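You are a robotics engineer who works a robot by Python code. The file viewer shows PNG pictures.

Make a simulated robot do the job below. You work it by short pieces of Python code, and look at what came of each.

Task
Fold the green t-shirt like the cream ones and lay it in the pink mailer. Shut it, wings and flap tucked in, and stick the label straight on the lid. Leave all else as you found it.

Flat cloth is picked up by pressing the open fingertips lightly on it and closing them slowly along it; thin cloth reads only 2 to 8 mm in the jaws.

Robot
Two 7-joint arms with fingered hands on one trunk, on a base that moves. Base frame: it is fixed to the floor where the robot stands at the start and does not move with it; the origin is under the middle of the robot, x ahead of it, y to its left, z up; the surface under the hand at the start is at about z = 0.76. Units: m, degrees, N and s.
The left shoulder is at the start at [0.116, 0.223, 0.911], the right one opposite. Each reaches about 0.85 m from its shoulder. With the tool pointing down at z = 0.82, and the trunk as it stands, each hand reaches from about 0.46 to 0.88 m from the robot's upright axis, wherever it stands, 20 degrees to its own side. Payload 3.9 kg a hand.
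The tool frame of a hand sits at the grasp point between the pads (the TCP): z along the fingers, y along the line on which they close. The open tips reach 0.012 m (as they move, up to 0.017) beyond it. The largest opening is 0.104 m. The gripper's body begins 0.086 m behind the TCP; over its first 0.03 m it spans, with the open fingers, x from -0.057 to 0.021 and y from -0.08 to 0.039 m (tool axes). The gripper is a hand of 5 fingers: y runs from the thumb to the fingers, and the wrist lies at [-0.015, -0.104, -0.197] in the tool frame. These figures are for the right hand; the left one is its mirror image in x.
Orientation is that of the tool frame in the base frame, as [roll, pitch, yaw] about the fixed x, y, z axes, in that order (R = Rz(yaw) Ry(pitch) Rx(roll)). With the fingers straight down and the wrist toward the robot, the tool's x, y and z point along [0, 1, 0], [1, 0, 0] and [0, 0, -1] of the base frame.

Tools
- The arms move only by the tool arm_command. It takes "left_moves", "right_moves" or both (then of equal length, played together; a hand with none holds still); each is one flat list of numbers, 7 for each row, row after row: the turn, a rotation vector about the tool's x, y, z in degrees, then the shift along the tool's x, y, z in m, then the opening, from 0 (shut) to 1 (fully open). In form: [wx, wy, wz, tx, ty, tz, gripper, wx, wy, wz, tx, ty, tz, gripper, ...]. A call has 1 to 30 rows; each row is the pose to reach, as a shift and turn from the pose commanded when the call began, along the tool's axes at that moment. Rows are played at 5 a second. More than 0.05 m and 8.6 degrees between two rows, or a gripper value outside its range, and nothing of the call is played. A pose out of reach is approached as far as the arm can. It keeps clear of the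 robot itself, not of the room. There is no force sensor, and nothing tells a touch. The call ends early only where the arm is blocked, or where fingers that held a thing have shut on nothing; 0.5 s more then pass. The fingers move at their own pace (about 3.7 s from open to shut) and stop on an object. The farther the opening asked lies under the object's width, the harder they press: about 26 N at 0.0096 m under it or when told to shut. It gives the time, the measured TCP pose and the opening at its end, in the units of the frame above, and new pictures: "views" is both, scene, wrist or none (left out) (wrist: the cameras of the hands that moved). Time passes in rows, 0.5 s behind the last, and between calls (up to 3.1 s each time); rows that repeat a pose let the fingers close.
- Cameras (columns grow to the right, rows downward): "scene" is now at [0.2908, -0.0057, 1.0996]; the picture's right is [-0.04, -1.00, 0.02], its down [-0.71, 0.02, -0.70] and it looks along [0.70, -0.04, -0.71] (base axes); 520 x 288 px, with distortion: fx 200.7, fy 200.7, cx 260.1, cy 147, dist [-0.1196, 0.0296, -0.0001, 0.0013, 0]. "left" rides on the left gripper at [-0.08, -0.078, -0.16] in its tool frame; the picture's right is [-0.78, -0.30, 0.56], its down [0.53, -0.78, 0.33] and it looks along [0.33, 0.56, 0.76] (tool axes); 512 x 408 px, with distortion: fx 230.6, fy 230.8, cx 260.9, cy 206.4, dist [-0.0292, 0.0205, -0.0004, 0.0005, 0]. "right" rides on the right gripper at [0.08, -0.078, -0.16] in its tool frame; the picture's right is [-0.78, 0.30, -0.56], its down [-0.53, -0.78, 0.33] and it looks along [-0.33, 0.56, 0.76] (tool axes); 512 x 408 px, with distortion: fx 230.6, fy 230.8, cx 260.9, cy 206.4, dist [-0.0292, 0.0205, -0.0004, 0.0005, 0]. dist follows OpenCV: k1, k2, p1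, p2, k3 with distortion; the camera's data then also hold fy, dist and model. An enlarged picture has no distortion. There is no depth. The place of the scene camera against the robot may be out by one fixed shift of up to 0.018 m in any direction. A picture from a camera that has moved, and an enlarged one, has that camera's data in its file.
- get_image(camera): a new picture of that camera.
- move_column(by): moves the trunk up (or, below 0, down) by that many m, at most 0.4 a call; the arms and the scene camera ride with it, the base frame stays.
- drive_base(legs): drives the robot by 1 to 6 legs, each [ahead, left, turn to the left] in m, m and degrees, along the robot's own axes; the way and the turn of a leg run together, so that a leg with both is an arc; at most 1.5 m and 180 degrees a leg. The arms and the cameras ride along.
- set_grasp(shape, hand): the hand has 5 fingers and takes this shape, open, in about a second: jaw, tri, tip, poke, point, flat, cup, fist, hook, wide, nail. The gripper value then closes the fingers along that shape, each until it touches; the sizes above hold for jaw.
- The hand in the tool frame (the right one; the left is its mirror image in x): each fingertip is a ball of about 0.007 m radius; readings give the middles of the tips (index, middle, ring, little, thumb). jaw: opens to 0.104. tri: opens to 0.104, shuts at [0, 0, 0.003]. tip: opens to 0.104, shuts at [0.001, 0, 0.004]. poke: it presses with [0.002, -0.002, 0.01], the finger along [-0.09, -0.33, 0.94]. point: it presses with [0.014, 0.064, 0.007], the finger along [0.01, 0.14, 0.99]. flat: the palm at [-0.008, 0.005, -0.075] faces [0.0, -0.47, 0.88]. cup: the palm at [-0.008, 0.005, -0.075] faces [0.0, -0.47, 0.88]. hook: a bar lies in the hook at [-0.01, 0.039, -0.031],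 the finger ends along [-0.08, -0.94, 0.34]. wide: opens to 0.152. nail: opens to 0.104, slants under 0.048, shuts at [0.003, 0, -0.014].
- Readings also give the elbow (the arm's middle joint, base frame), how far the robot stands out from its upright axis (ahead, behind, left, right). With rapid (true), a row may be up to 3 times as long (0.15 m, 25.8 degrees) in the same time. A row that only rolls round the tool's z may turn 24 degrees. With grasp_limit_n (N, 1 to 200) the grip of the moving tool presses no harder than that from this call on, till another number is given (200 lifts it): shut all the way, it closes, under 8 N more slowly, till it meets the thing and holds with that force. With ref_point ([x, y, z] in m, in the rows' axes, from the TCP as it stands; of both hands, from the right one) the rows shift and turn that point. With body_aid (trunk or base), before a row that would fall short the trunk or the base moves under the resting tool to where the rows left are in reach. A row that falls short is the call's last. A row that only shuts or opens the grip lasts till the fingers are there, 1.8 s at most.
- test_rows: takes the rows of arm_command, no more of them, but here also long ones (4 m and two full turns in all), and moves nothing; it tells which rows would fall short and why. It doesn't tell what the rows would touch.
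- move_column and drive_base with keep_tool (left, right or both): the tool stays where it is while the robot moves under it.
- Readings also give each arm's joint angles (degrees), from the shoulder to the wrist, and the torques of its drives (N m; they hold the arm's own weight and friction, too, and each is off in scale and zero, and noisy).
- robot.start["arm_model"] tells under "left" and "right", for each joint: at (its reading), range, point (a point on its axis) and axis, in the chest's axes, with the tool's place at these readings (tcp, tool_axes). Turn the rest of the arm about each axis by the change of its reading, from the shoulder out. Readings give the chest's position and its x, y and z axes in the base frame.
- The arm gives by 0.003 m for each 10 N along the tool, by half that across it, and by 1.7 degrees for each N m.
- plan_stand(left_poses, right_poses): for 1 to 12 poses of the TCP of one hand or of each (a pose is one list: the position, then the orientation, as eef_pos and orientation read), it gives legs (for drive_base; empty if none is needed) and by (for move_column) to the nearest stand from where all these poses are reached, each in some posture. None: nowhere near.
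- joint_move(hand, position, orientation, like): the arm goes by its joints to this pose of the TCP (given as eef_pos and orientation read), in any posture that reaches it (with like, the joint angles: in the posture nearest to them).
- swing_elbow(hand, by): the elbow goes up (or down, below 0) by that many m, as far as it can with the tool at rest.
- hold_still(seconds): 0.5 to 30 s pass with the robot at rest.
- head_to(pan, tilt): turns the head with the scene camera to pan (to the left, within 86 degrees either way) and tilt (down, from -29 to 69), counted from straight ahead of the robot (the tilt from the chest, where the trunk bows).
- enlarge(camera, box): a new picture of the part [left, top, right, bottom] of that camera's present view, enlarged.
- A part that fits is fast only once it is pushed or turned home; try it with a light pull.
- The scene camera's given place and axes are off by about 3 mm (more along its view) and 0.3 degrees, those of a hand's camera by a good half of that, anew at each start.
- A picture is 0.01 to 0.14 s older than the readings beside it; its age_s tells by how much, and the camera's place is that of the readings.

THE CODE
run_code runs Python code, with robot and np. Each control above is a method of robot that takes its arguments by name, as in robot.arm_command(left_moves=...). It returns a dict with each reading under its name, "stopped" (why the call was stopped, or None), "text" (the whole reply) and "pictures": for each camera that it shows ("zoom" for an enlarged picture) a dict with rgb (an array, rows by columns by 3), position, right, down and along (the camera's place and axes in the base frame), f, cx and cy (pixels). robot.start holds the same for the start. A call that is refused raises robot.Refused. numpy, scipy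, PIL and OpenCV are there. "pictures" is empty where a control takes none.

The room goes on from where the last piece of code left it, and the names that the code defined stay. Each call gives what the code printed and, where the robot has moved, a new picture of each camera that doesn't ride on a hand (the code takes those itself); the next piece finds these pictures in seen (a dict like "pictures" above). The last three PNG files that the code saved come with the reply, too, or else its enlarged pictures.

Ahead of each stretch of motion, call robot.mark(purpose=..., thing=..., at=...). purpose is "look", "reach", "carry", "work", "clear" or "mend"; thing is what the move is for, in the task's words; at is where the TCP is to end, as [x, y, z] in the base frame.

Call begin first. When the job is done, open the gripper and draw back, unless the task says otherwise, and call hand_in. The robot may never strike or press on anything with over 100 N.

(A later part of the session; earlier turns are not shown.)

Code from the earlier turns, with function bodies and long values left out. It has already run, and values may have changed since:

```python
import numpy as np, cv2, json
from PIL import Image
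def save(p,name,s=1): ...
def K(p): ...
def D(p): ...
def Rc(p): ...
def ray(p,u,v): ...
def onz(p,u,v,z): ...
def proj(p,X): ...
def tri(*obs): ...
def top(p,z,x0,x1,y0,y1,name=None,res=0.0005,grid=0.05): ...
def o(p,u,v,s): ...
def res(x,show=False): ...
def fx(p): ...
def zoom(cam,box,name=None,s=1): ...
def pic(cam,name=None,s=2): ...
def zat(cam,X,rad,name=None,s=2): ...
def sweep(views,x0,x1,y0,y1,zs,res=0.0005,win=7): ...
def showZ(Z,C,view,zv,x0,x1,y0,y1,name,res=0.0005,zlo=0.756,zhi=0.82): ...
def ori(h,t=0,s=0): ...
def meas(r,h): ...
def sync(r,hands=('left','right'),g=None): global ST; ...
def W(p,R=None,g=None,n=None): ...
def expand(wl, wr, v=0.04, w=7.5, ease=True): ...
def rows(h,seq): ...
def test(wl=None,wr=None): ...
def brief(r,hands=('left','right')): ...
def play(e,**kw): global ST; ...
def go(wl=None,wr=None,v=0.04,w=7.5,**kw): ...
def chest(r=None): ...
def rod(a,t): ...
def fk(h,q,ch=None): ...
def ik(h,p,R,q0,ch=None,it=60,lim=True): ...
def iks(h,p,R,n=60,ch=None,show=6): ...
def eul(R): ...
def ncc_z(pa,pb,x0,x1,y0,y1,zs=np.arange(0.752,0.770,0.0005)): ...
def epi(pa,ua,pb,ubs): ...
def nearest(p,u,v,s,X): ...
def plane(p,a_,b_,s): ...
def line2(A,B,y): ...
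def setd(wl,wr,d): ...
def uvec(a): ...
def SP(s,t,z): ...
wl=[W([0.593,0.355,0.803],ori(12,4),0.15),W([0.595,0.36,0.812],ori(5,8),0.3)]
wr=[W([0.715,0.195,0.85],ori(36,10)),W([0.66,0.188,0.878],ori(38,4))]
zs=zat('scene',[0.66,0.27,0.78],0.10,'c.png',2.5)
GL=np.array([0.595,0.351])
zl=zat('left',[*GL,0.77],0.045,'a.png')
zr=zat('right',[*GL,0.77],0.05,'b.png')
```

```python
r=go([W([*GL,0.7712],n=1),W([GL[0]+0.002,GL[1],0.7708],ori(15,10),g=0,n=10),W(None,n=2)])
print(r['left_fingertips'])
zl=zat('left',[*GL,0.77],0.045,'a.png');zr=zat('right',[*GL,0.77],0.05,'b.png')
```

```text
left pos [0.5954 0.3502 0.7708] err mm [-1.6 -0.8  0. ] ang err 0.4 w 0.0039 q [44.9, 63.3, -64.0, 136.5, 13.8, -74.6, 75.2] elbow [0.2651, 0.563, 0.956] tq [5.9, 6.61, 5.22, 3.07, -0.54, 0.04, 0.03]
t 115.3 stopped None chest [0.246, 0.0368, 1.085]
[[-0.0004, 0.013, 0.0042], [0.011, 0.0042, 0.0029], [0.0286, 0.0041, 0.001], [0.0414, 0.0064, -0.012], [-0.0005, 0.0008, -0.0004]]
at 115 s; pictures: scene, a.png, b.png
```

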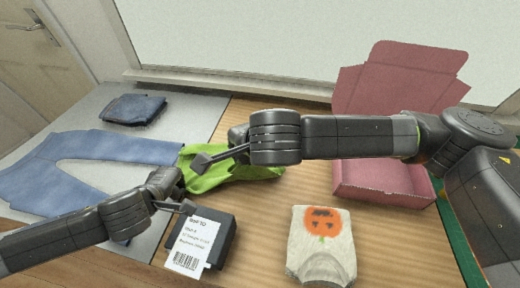

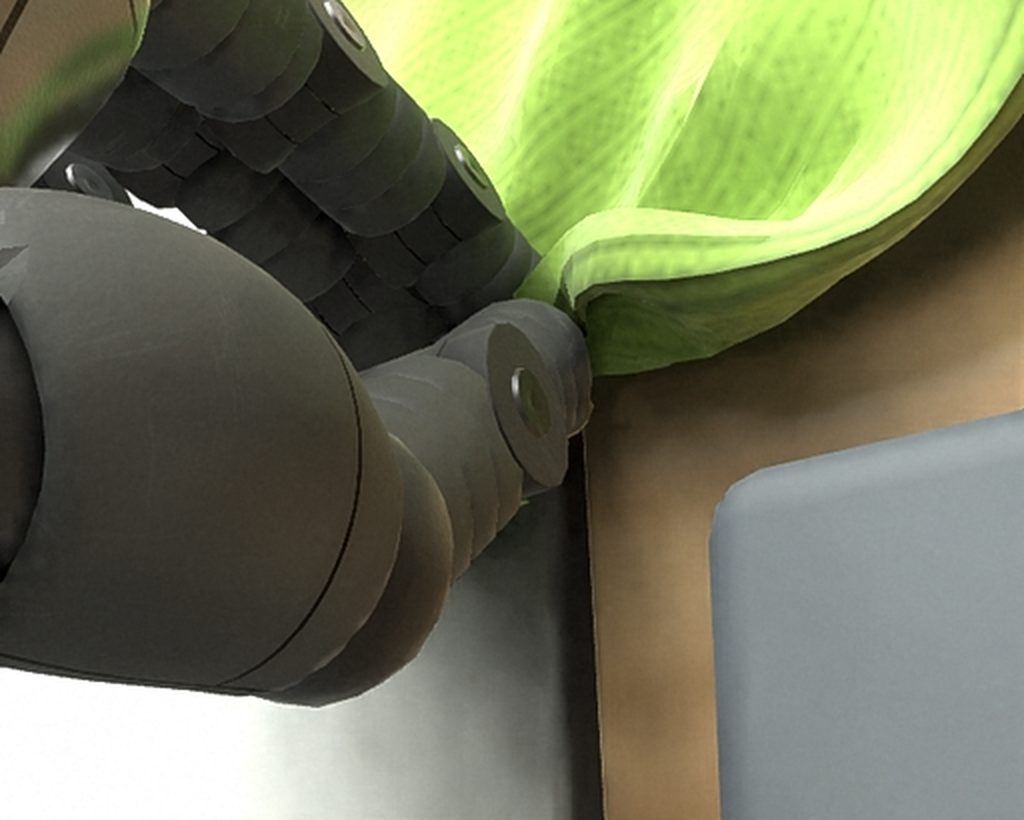

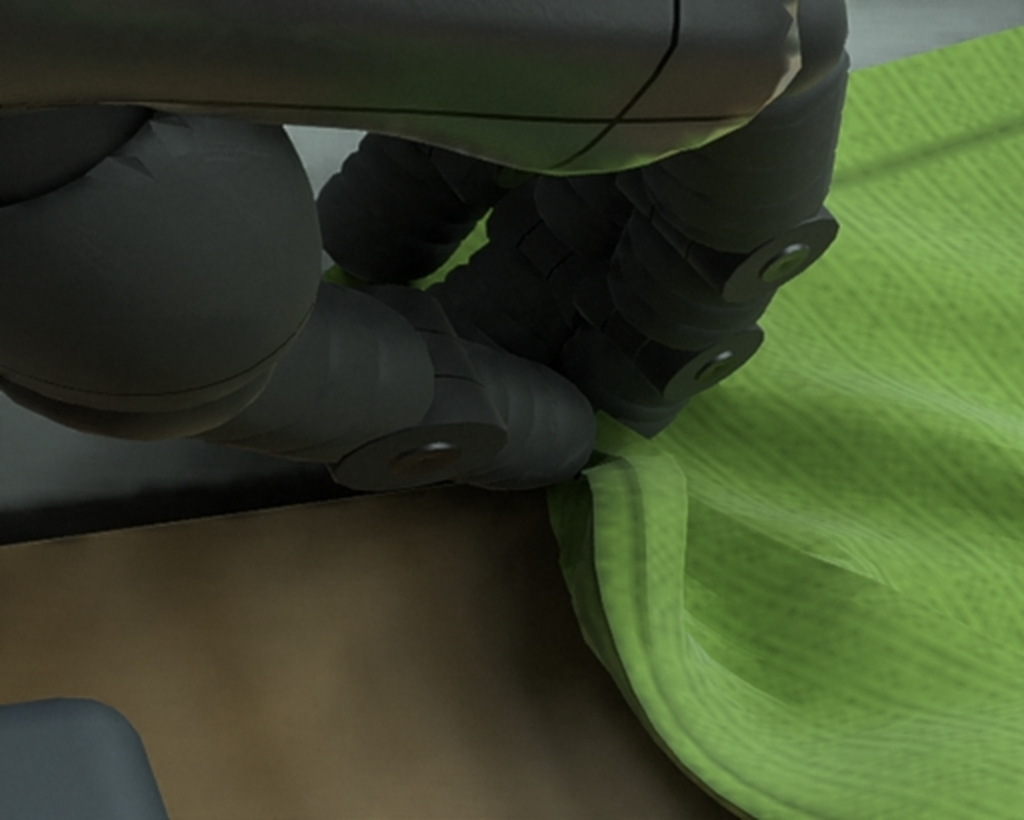

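```python
robot.mark(purpose="work",thing="green t-shirt, second side fold",at=[0.63,0.365,0.81])
wl=[W([0.605,0.354,0.79],ori(12,10),n=2),W([0.628,0.366,0.81],ori(8,10),n=2)]
wr=[W([0.652,0.184,0.875],n=2),W([0.65,0.182,0.872],n=2)]
r=go(wl,wr,v=0.015)
zl=zat('left',[0.64,0.34,0.79],0.08,'a.png');Rr=pic('right','b.png');zs=zoom('scene',[165,125,295,197],'c.png',2.5)
```

```text
left pos [0.6266 0.3657 0.8083] err mm [-1.4 -0.3 -1.7] ang err 0.3 w 0.0 q [52.2, 65.7, -60.0, 132.5, 28.3, -67.4, 63.4] elbow [0.27, 0.572, 0.98] tq [7.61, 5.44, 6.59, 2.77, -0.8, 0.54, 0.13]
right pos [0.6504 0.1808 0.8722] err mm [ 0.4 -1.2  0.2] ang err 0.2 w 0.0044 q [90.2, 20.9, -86.2, 119.8, 45.2, -83.0, 75.2] elbow [0.663, -0.192, 1.041] tq [15.14, -0.11, 6.89, 0.52, -0.87, 0.29, 0.1]
t 117.7 stopped None chest [0.2465, 0.0373, 1.0844]
at 118 s; pictures: scene, a.png, b.png, c.png
```

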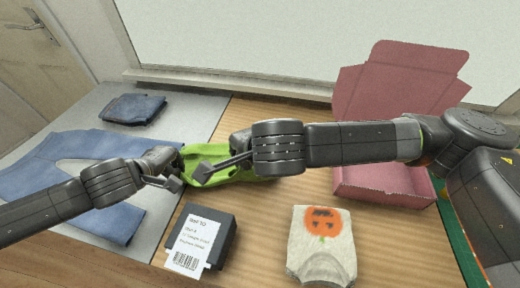

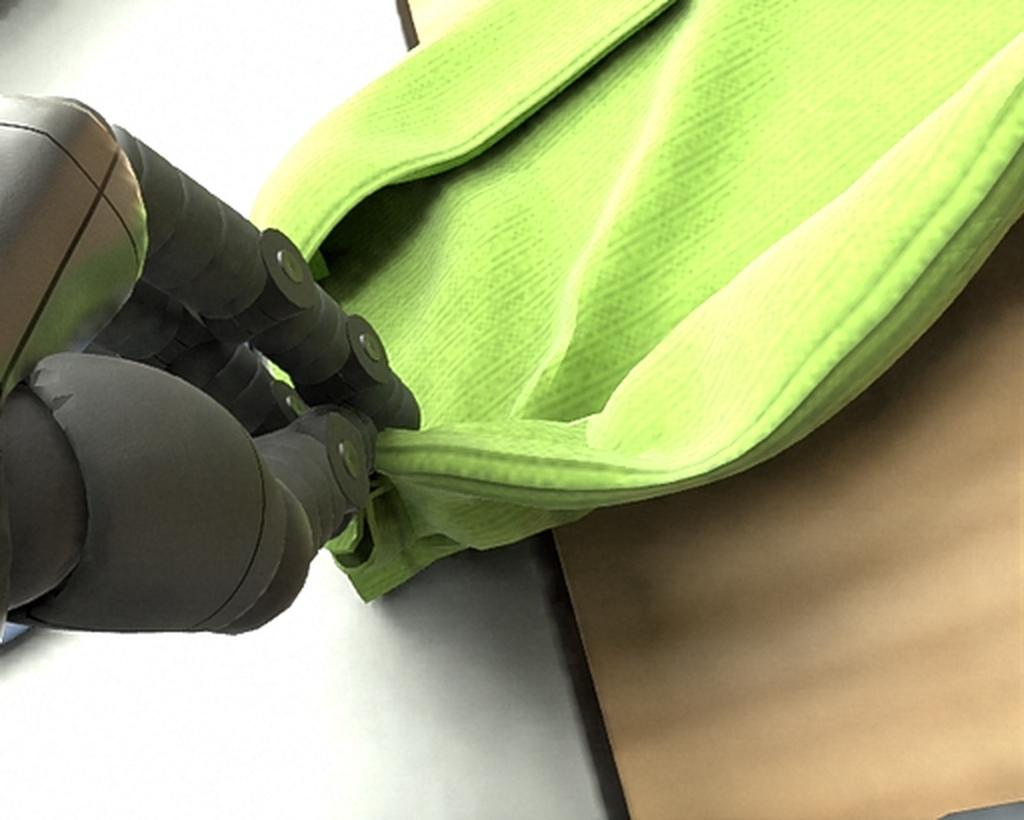

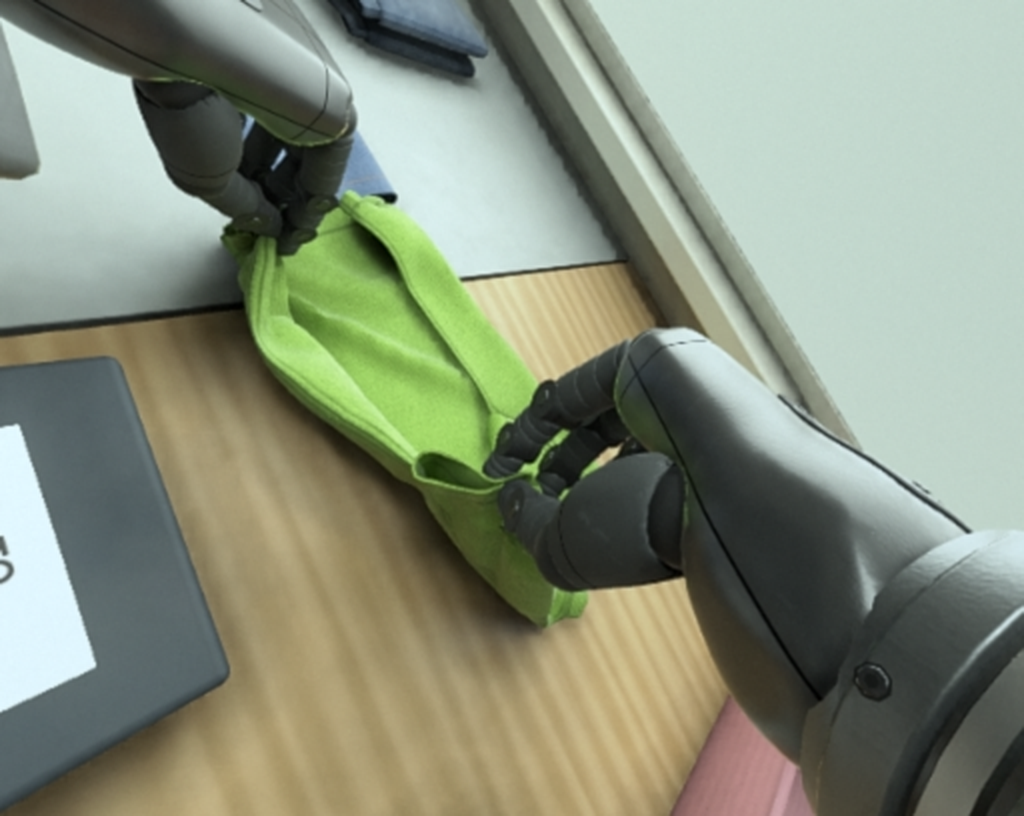

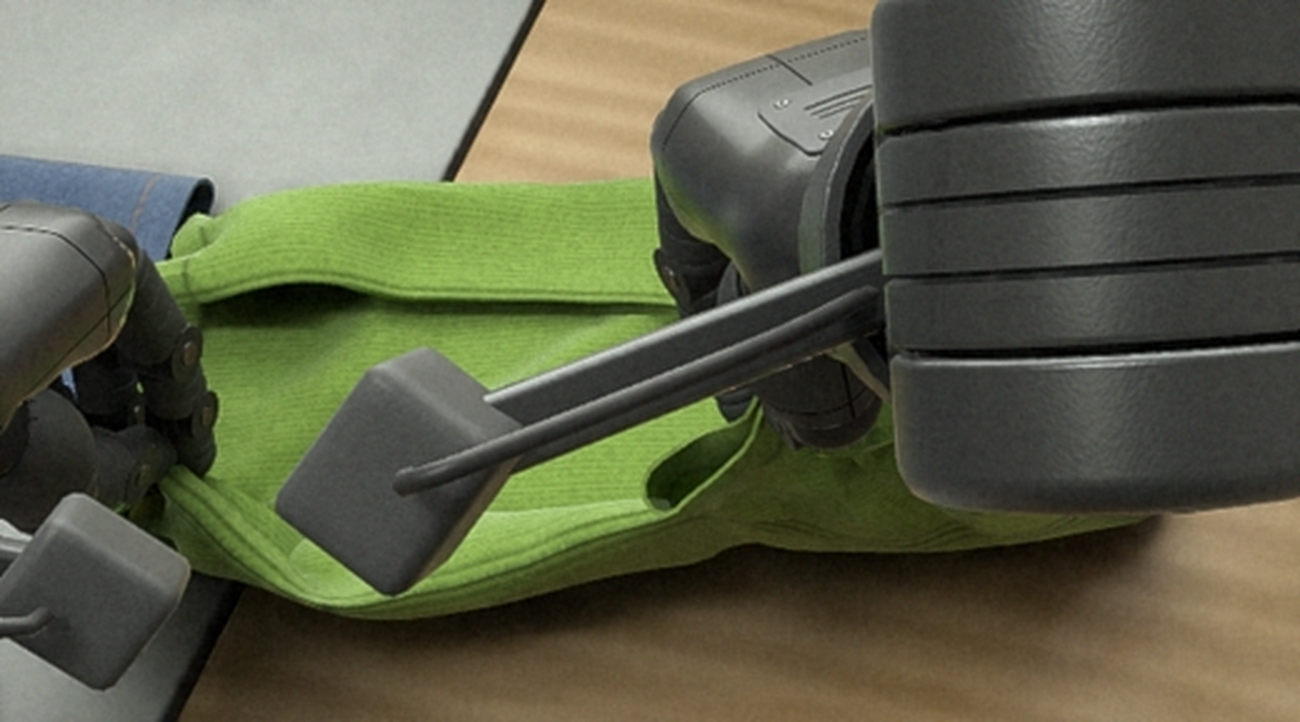

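```python
Cn=np.array([0.778,0.093,0]); uu=uvec(-75.5); nv=uvec(14.5)
robot.mark(purpose="work",thing="green t-shirt, second side fold",at=list(map(float,SP(0.103,0.008,0.801))))
wl=[W(SP(0.318,-0.065,0.811),ori(6,12)),W(SP(0.321,-0.042,0.802),ori(4,15)),W(SP(0.322,-0.026,0.785),ori(2,18))]
wr=[W(SP(0.10,-0.055,0.862),ori(36,8)),W(SP(0.10,-0.012,0.83),ori(35,14)),W(SP(0.103,0.008,0.801),ori(35,20))]
print([round(float(np.linalg.norm(a[0]-b[0])),3) for a,b in zip(wl,wr)]); test(wl,wr)
r=go(wl,wr,v=0.015)
zs=zoom('scene',[165,120,295,192],'a.png',2.5);Rr=pic('right','b.png');Ll=pic('left')
top(zs,0.769,0.60,0.88,0.02,0.48,'c.png',res=0.0005,grid=0.02);
```

```text
[0.224, 0.225, 0.222]
every row is in reach
left fingertips at the last pose, as now bent (base frame): [[0.683, 0.391, 0.782], [0.671, 0.409, 0.783], [0.671, 0.426, 0.783], [0.669, 0.44, 0.796], [0.677, 0.398, 0.789]]
right fingertips at the last pose, as now bent (base frame): [[0.762, 0.208, 0.801], [0.774, 0.189, 0.801], [0.779, 0.173, 0.802], [0.786, 0.16, 0.814], [0.76, 0.195, 0.802]]
left pos [0.6708 0.3982 0.7837] err mm [-1.4 -0.  -1.3] ang err 0.2 w 0.0 q [47.2, 66.8, -59.9, 121.5, 20.5, -46.6, 59.1] elbow [0.258, 0.571, 0.976] tq [8.85, 6.33, 7.19, 2.91, -0.54, 0.42, 0.03]
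right pos [0.76   0.194  0.8016] err mm [ 0.  -0.7  0.6] ang err 0.3 w 0.0041 q [79.0, 24.6, -92.2, 106.1, 15.7, -63.3, 77.6] elbow [0.647, -0.217, 0.983] tq [15.58, 0.68, 7.23, 1.74, -1.06, 0.33, 0.14]
t 121.0 stopped None chest [0.2464, 0.0373, 1.0851]
at 121 s; pictures: scene, a.png, b.png, c.png
```

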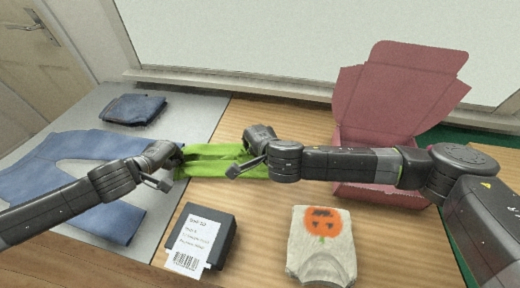

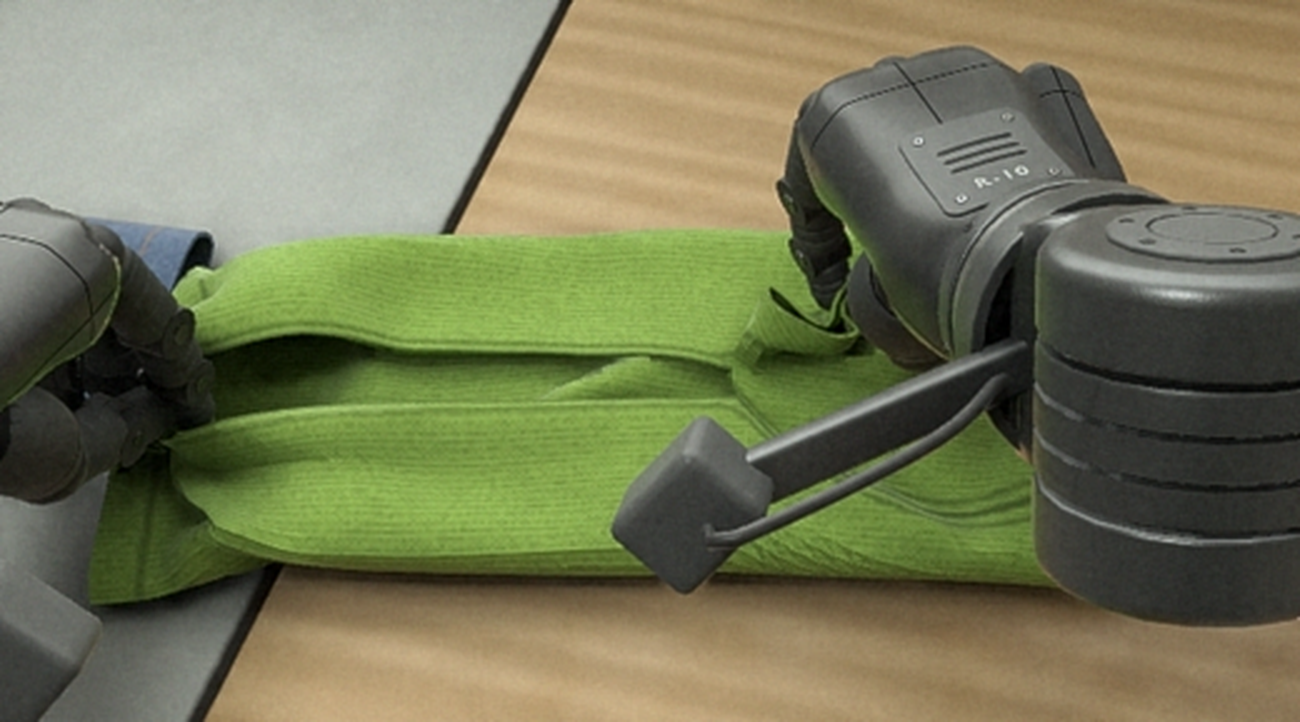

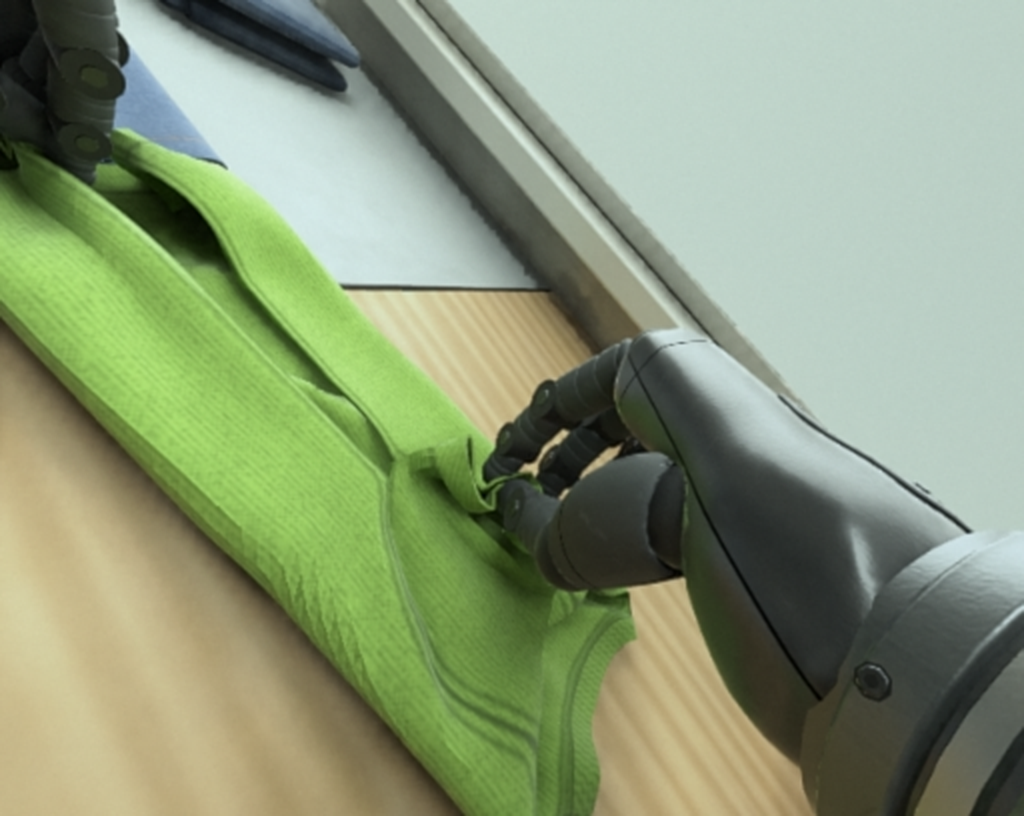

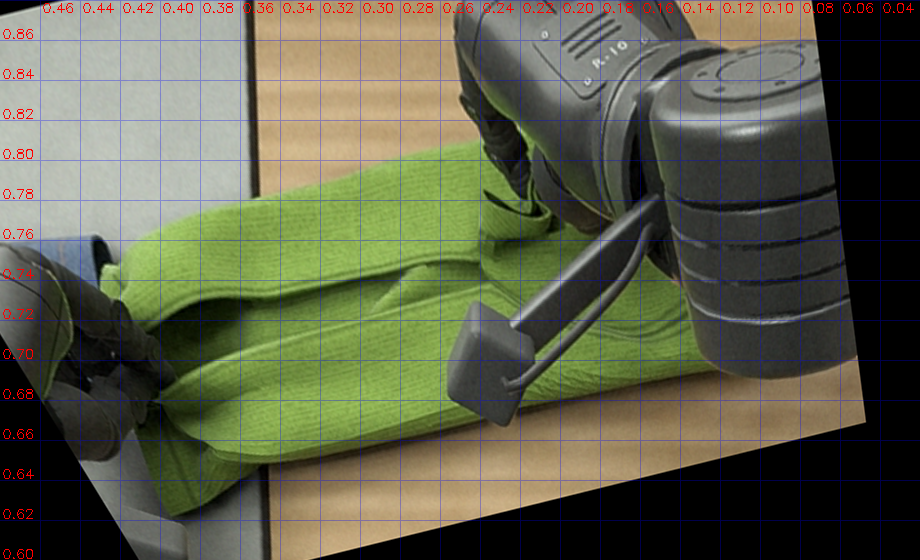

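```python
robot.mark(purpose="mend",thing="green t-shirt, second side fold",at=list(map(float,SP(0.108,-0.16,0.803))))
wl=[W(SP(0.322,-0.055,0.803),ori(4,12)),W(SP(0.321,-0.095,0.797),ori(6,6)),W(SP(0.32,-0.118,0.779),ori(8,0))]
wr=[W(SP(0.103,-0.05,0.855),ori(36,10)),W(SP(0.105,-0.125,0.845),ori(36,3)),W(SP(0.108,-0.162,0.803),ori(36,-3))]
print([round(float(np.linalg.norm(a[0]-b[0])),3) for a,b in zip(wl,wr)]); test(wl,wr)
r=go(wl,wr,v=0.02)
Rr=pic('right','b.png');Ll=pic('left','a.png');zs=zoom('scene',[165,120,295,210],'c.png',2.5)
```

```text
[0.225, 0.223, 0.218]
every row is in reach
left fingertips at the last pose, as now bent (base frame): [[0.594, 0.367, 0.773], [0.581, 0.384, 0.777], [0.579, 0.401, 0.777], [0.579, 0.415, 0.79], [0.59, 0.374, 0.781]]
right fingertips at the last pose, as now bent (base frame): [[0.596, 0.169, 0.799], [0.608, 0.151, 0.799], [0.614, 0.136, 0.802], [0.625, 0.125, 0.814], [0.595, 0.157, 0.803]]
left pos [0.5828 0.3727 0.7775] err mm [-0.8 -0.6 -1.5] ang err 0.3 w 0.0 q [51.6, 69.6, -62.5, 133.2, 36.1, -67.9, 61.3] elbow [0.254, 0.577, 0.992] tq [7.5, 6.46, 6.36, 2.79, -0.56, 0.33, 0.07]
right pos [0.5947 0.1554 0.8032] err mm [ 0.6 -1.6  0.2] ang err 0.0 w 0.0041 q [82.3, 19.8, -91.2, 124.8, 40.9, -88.2, 82.2] elbow [0.655, -0.188, 0.996] tq [14.09, 0.25, 6.14, 1.16, -0.82, 0.31, 0.08]
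t 124.2 stopped None chest [0.2464, 0.0374, 1.0841]
at 124 s; pictures: scene, b.png, a.png, c.png
```

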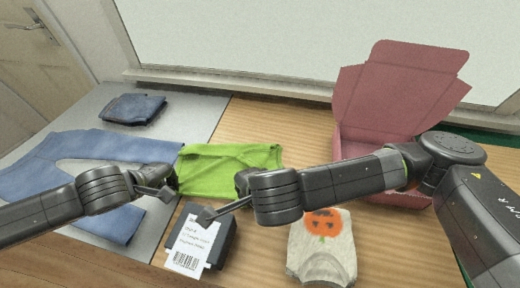

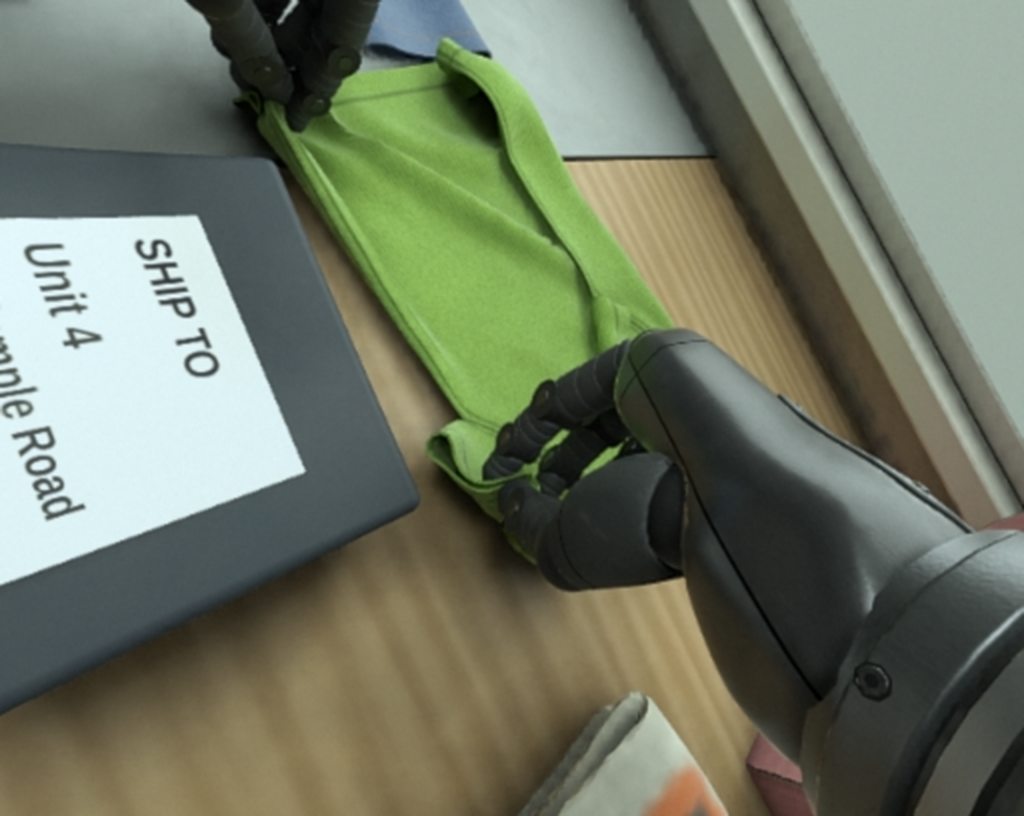

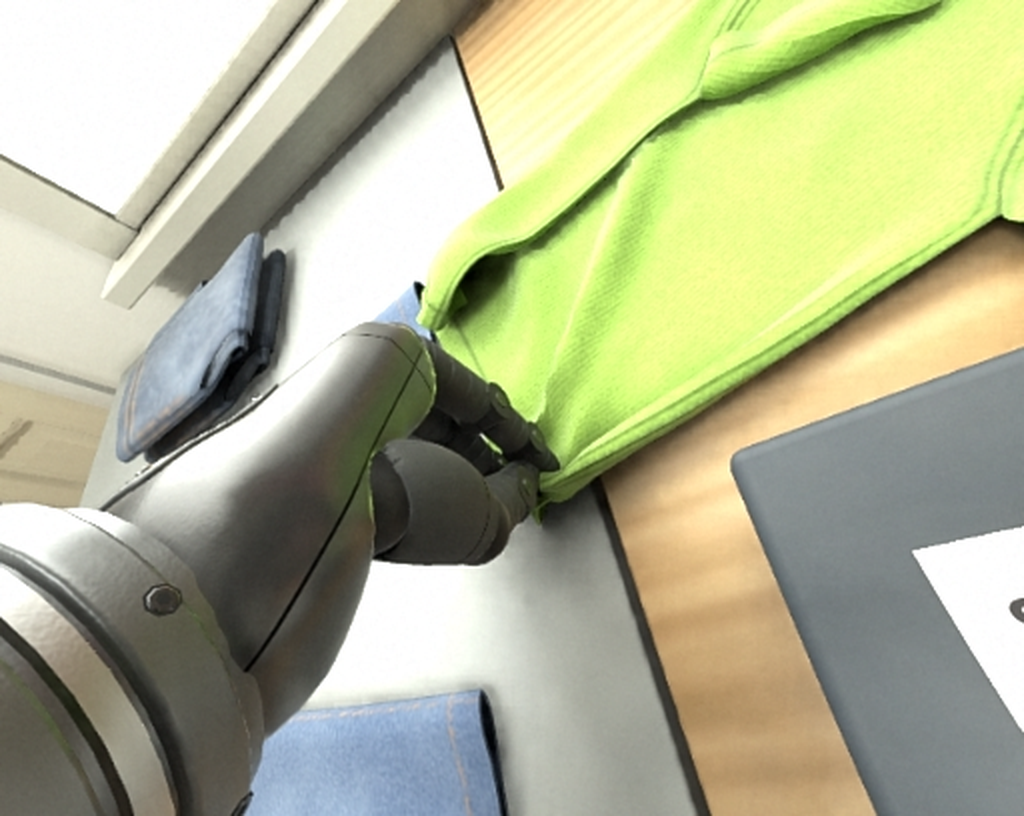

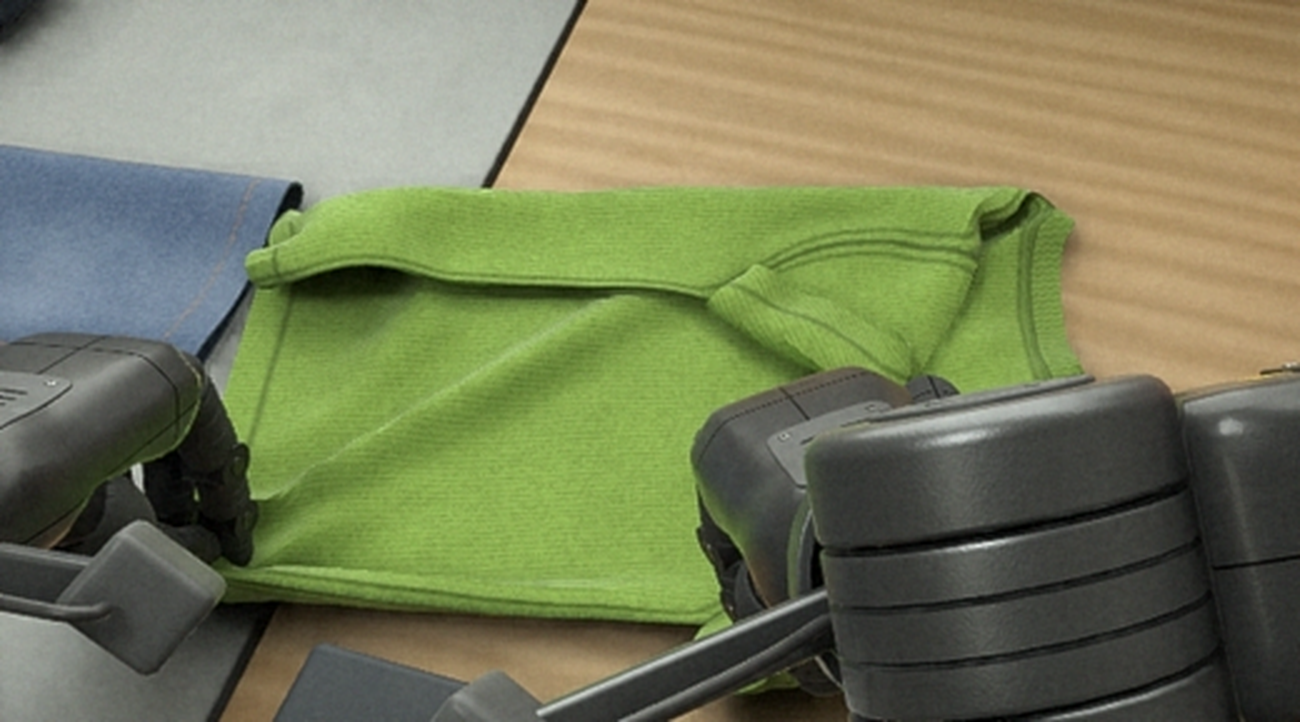

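```python
def ST_(P): d=np.array(P)-Cn; return np.round([-(d@uu),d@nv],4)
for nm,u,z in [('far neck',(1075,225),.767),('near neck',(1083,372),.767),('far crease top',(1025,190),.771),('crease mid',(700,187),.771),('crease low',(500,188),.771),('far armpit',(708,297),.773),('near armpit',(700,625),.772),('near seam',(400,608),.77),('hem',(228,400),.765)]:
    P=onz(*o(zs,*u,2.5),z); print(nm,P,ST_(P))
print('near armpit',tri(o(zs,705,624,2.5),o(Rr,462,418,2),o(Ll,998,217,2)))
```

```text
far neck [0.8202 0.1058 0.767 ] [0.0018 0.0441]
near neck [0.7473 0.0904 0.767 ] [ 0.0052 -0.0304]
far crease top [0.8309 0.1294 0.771 ] [0.022  0.0603]
crease mid [0.7994 0.2634 0.771 ] [0.1596 0.0634]
crease low [0.7785 0.3454 0.771 ] [0.2443 0.0637]
far armpit [0.7429 0.2409 0.773 ] [0.152  0.0031]
near armpit [0.6094 0.1996 0.772 ] [ 0.1454 -0.1365]
near seam [0.5915 0.3022 0.77  ] [ 0.2492 -0.1281]
hem [0.6571 0.4064 0.765 ] [ 0.3337 -0.0386]
near armpit (array([0.6107, 0.1983, 0.7691]), [0.0008, 0.0017, 0.001])
at 124 s; pictures: none, as the robot has not moved
```

```python
robot.mark(purpose="work",thing="green t-shirt, second side fold",at=list(map(float,SP(0.105,-0.012,0.80))))
wl=[W(SP(0.321,-0.105,0.792),ori(6,6)),W(SP(0.322,-0.075,0.797),ori(4,12)),W(SP(0.323,-0.045,0.785),ori(2,16))]
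wr=[W(SP(0.107,-0.125,0.828),ori(36,4)),W(SP(0.105,-0.065,0.826),ori(36,12)),W(SP(0.105,-0.012,0.80),ori(35,18))]
r=go(wl,wr,v=0.015)
zs=zoom('scene',[165,120,295,200],'a.png',2.5);Rr=pic('right','b.png');Ll=pic('left')
t1=top(zs,0.769,0.58,0.86,0.02,0.48,res=0.0005,grid=0.02);t3=top(Rr,0.769,0.58,0.86,0.02,0.48,res=0.0005,grid=0.02)
Image.fromarray(np.vstack([t1,t3])).save('c.png')
```

```text
left pos [0.6526 0.3945 0.7837] err mm [-1.   0.1 -1.3] ang err 0.3 w 0.0 q [47.7, 68.9, -61.0, 124.6, 21.8, -48.7, 59.8] elbow [0.25, 0.575, 0.983] tq [7.91, 6.61, 7.19, 3.53, -0.72, 0.45, 0.13]
right pos [0.7412 0.1909 0.7995] err mm [ 1.1 -0.8 -0.5] ang err 0.2 w 0.0041 q [79.5, 24.3, -92.9, 108.9, 17.4, -66.9, 78.3] elbow [0.648, -0.215, 0.985] tq [15.95, 0.68, 7.38, 1.94, -1.05, 0.4, 0.11]
t 127.1 stopped None chest [0.2466, 0.0375, 1.0845]
at 127 s; pictures: scene, a.png, b.png, c.png
```

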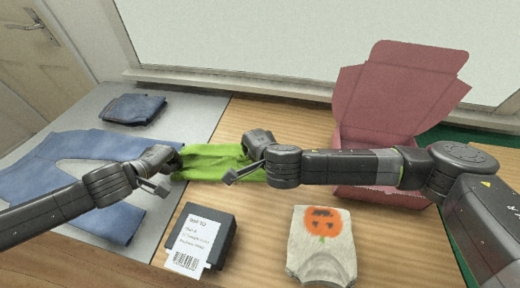

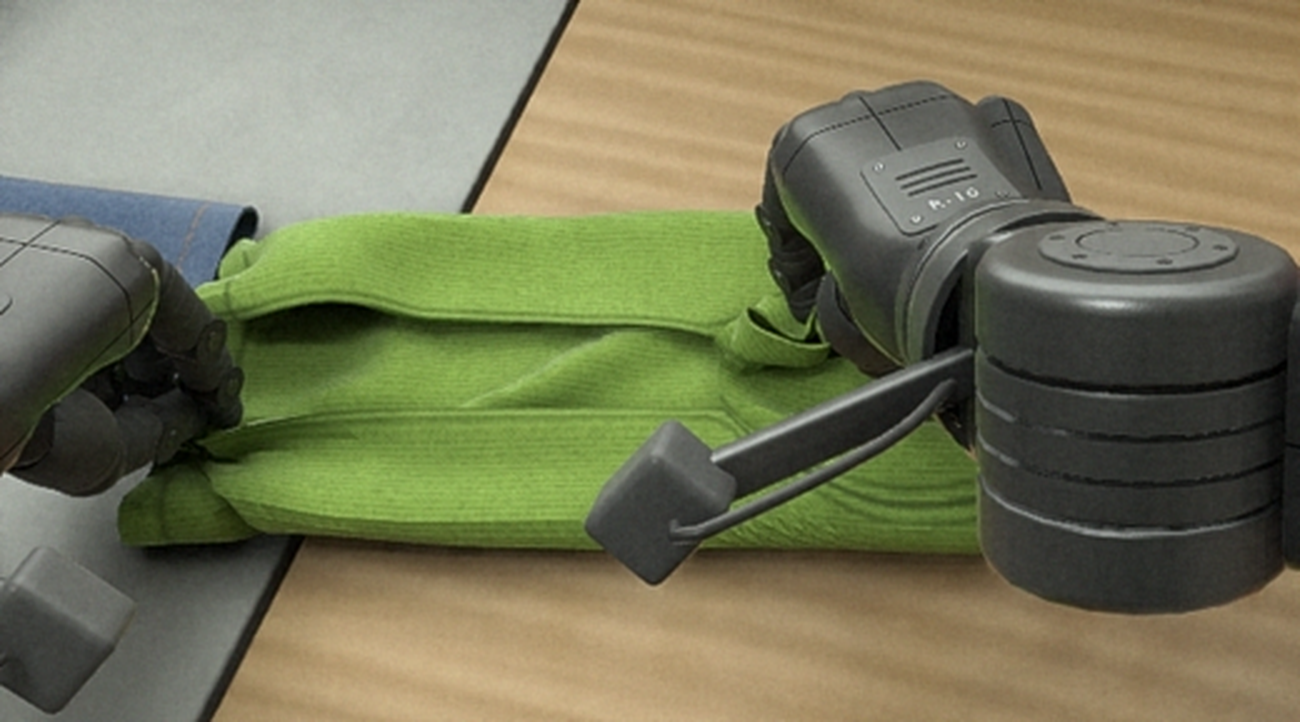

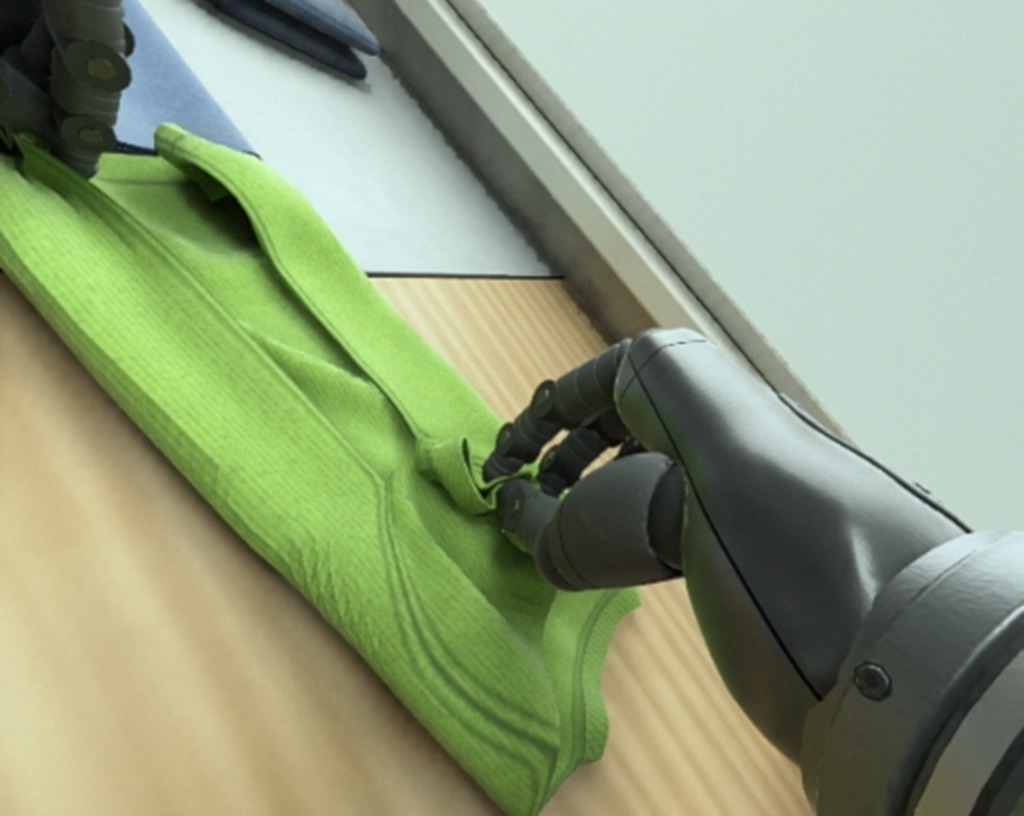

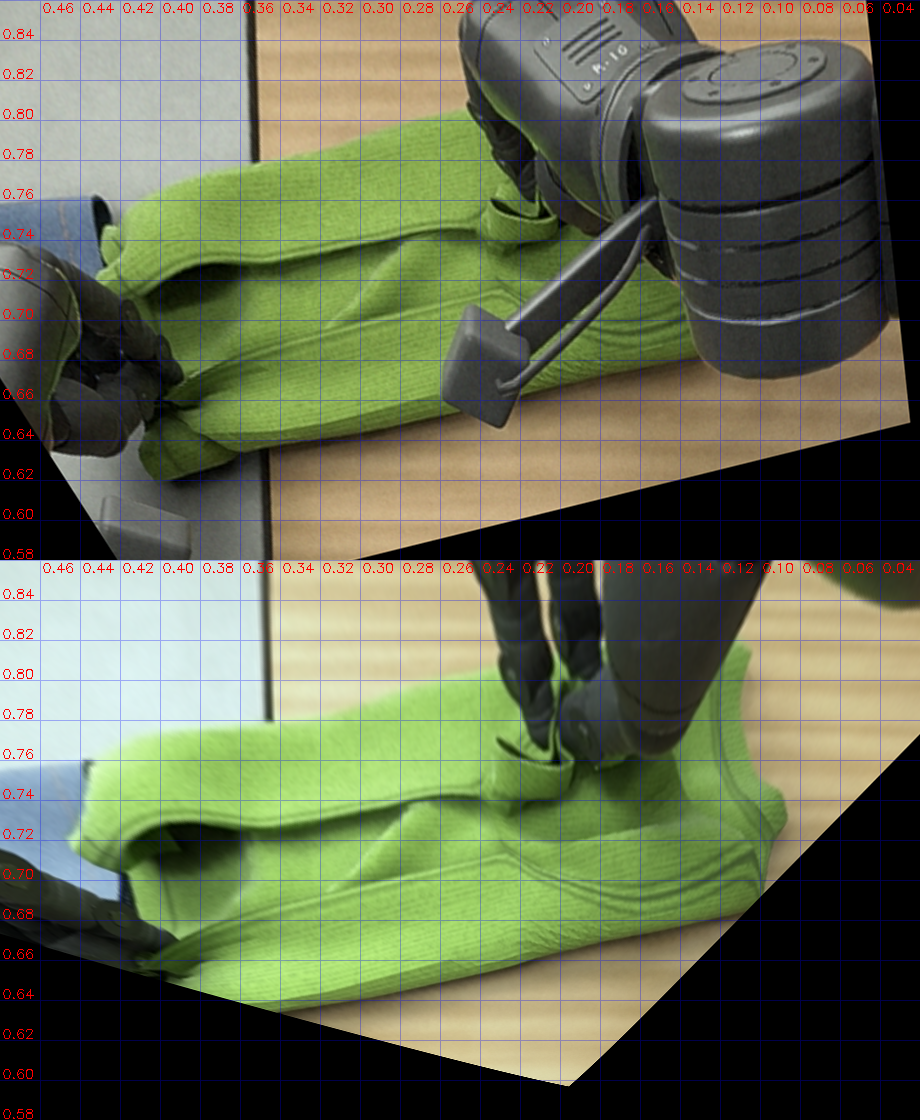

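```python
robot.mark(purpose="work",thing="green t-shirt, second side fold",at=list(map(float,SP(0.105,0.03,0.795))))
wl=[W(SP(0.323,-0.034,0.783),n=2),W(SP(0.323,-0.023,0.783),None,0.22,n=5),W(SP(0.323,0.0,0.785),None,0.22,n=3)]
wr=[W(SP(0.105,-0.004,0.798),n=2),W(SP(0.105,0.007,0.797),None,0.22,n=5),W(SP(0.105,0.033,0.797),None,0.22,n=3)]
r=go(wl,wr)
robot.mark(purpose="reach",thing="green t-shirt shoulders",at=[0.70,0.06,0.87])
wl=[W(SP(0.32,0.002,0.83),ori(0,12),0.25),W([0.80,0.30,0.90],ori(-55,5),0.35)]
wr=[W(SP(0.10,0.035,0.84),ori(40,14),0.25),W([0.71,0.055,0.88],ori(85,5),0.35)]
test(wl,wr)
r=go(wl,wr)
zs=zoom('scene',[165,120,305,200],'a.png',2.5);Rr=pic('right','b.png');Ll=pic('left','c.png')
```

```text
left pos [0.696 0.405 0.784] err mm [-1.1 -0.7 -1. ] ang err 0.2 w 0.0161 q [53.4, 63.6, -62.9, 115.8, 27.0, -47.0, 54.3] elbow [0.281, 0.568, 0.975] tq [9.54, 6.46, 7.44, 3.08, -0.57, 0.6, 0.08]
right pos [0.7838 0.2018 0.7961] err mm [ 0.1 -1.1 -0.9] ang err 0.3 w 0.0219 q [80.6, 22.6, -92.4, 99.6, 20.1, -59.8, 75.1] elbow [0.651, -0.205, 0.99] tq [16.81, 0.18, 7.06, 1.55, -0.93, 0.32, 0.11]
t 130.5 stopped None chest [0.2468, 0.0373, 1.0849]
every row is in reach
left fingertips at the last pose, as now bent (base frame): [[0.801, 0.285, 0.896], [0.816, 0.293, 0.896], [0.827, 0.307, 0.9], [0.84, 0.315, 0.912], [0.789, 0.313, 0.894]]
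right fingertips at the last pose, as now bent (base frame): [[0.706, 0.073, 0.877], [0.723, 0.071, 0.877], [0.74, 0.07, 0.881], [0.755, 0.07, 0.893], [0.709, 0.035, 0.875]]
left pos [0.7988 0.2985 0.8988] err mm [-1.2 -1.5 -1.2] ang err 0.3 w 0.0366 q [83.8, 34.4, -64.3, 73.7, 97.2, -68.6, -35.8] elbow [0.456, 0.493, 1.023] tq [15.96, 1.19, 7.42, 2.44, 0.37, 0.73, 0.07]
right pos [0.7113 0.054  0.8789] err mm [ 1.3 -1.  -1.1] ang err 0.1 w 0.0359 q [100.3, 50.8, -95.9, 111.0, 100.8, -44.9, -15.9] elbow [0.611, -0.353, 1.089] tq [13.9, -0.29, 7.37, -0.8, 0.1, 0.92, 0.11]
t 133.8 stopped None chest [0.2477, 0.0361, 1.0849]
at 134 s; pictures: scene, a.png, b.png, c.png
```

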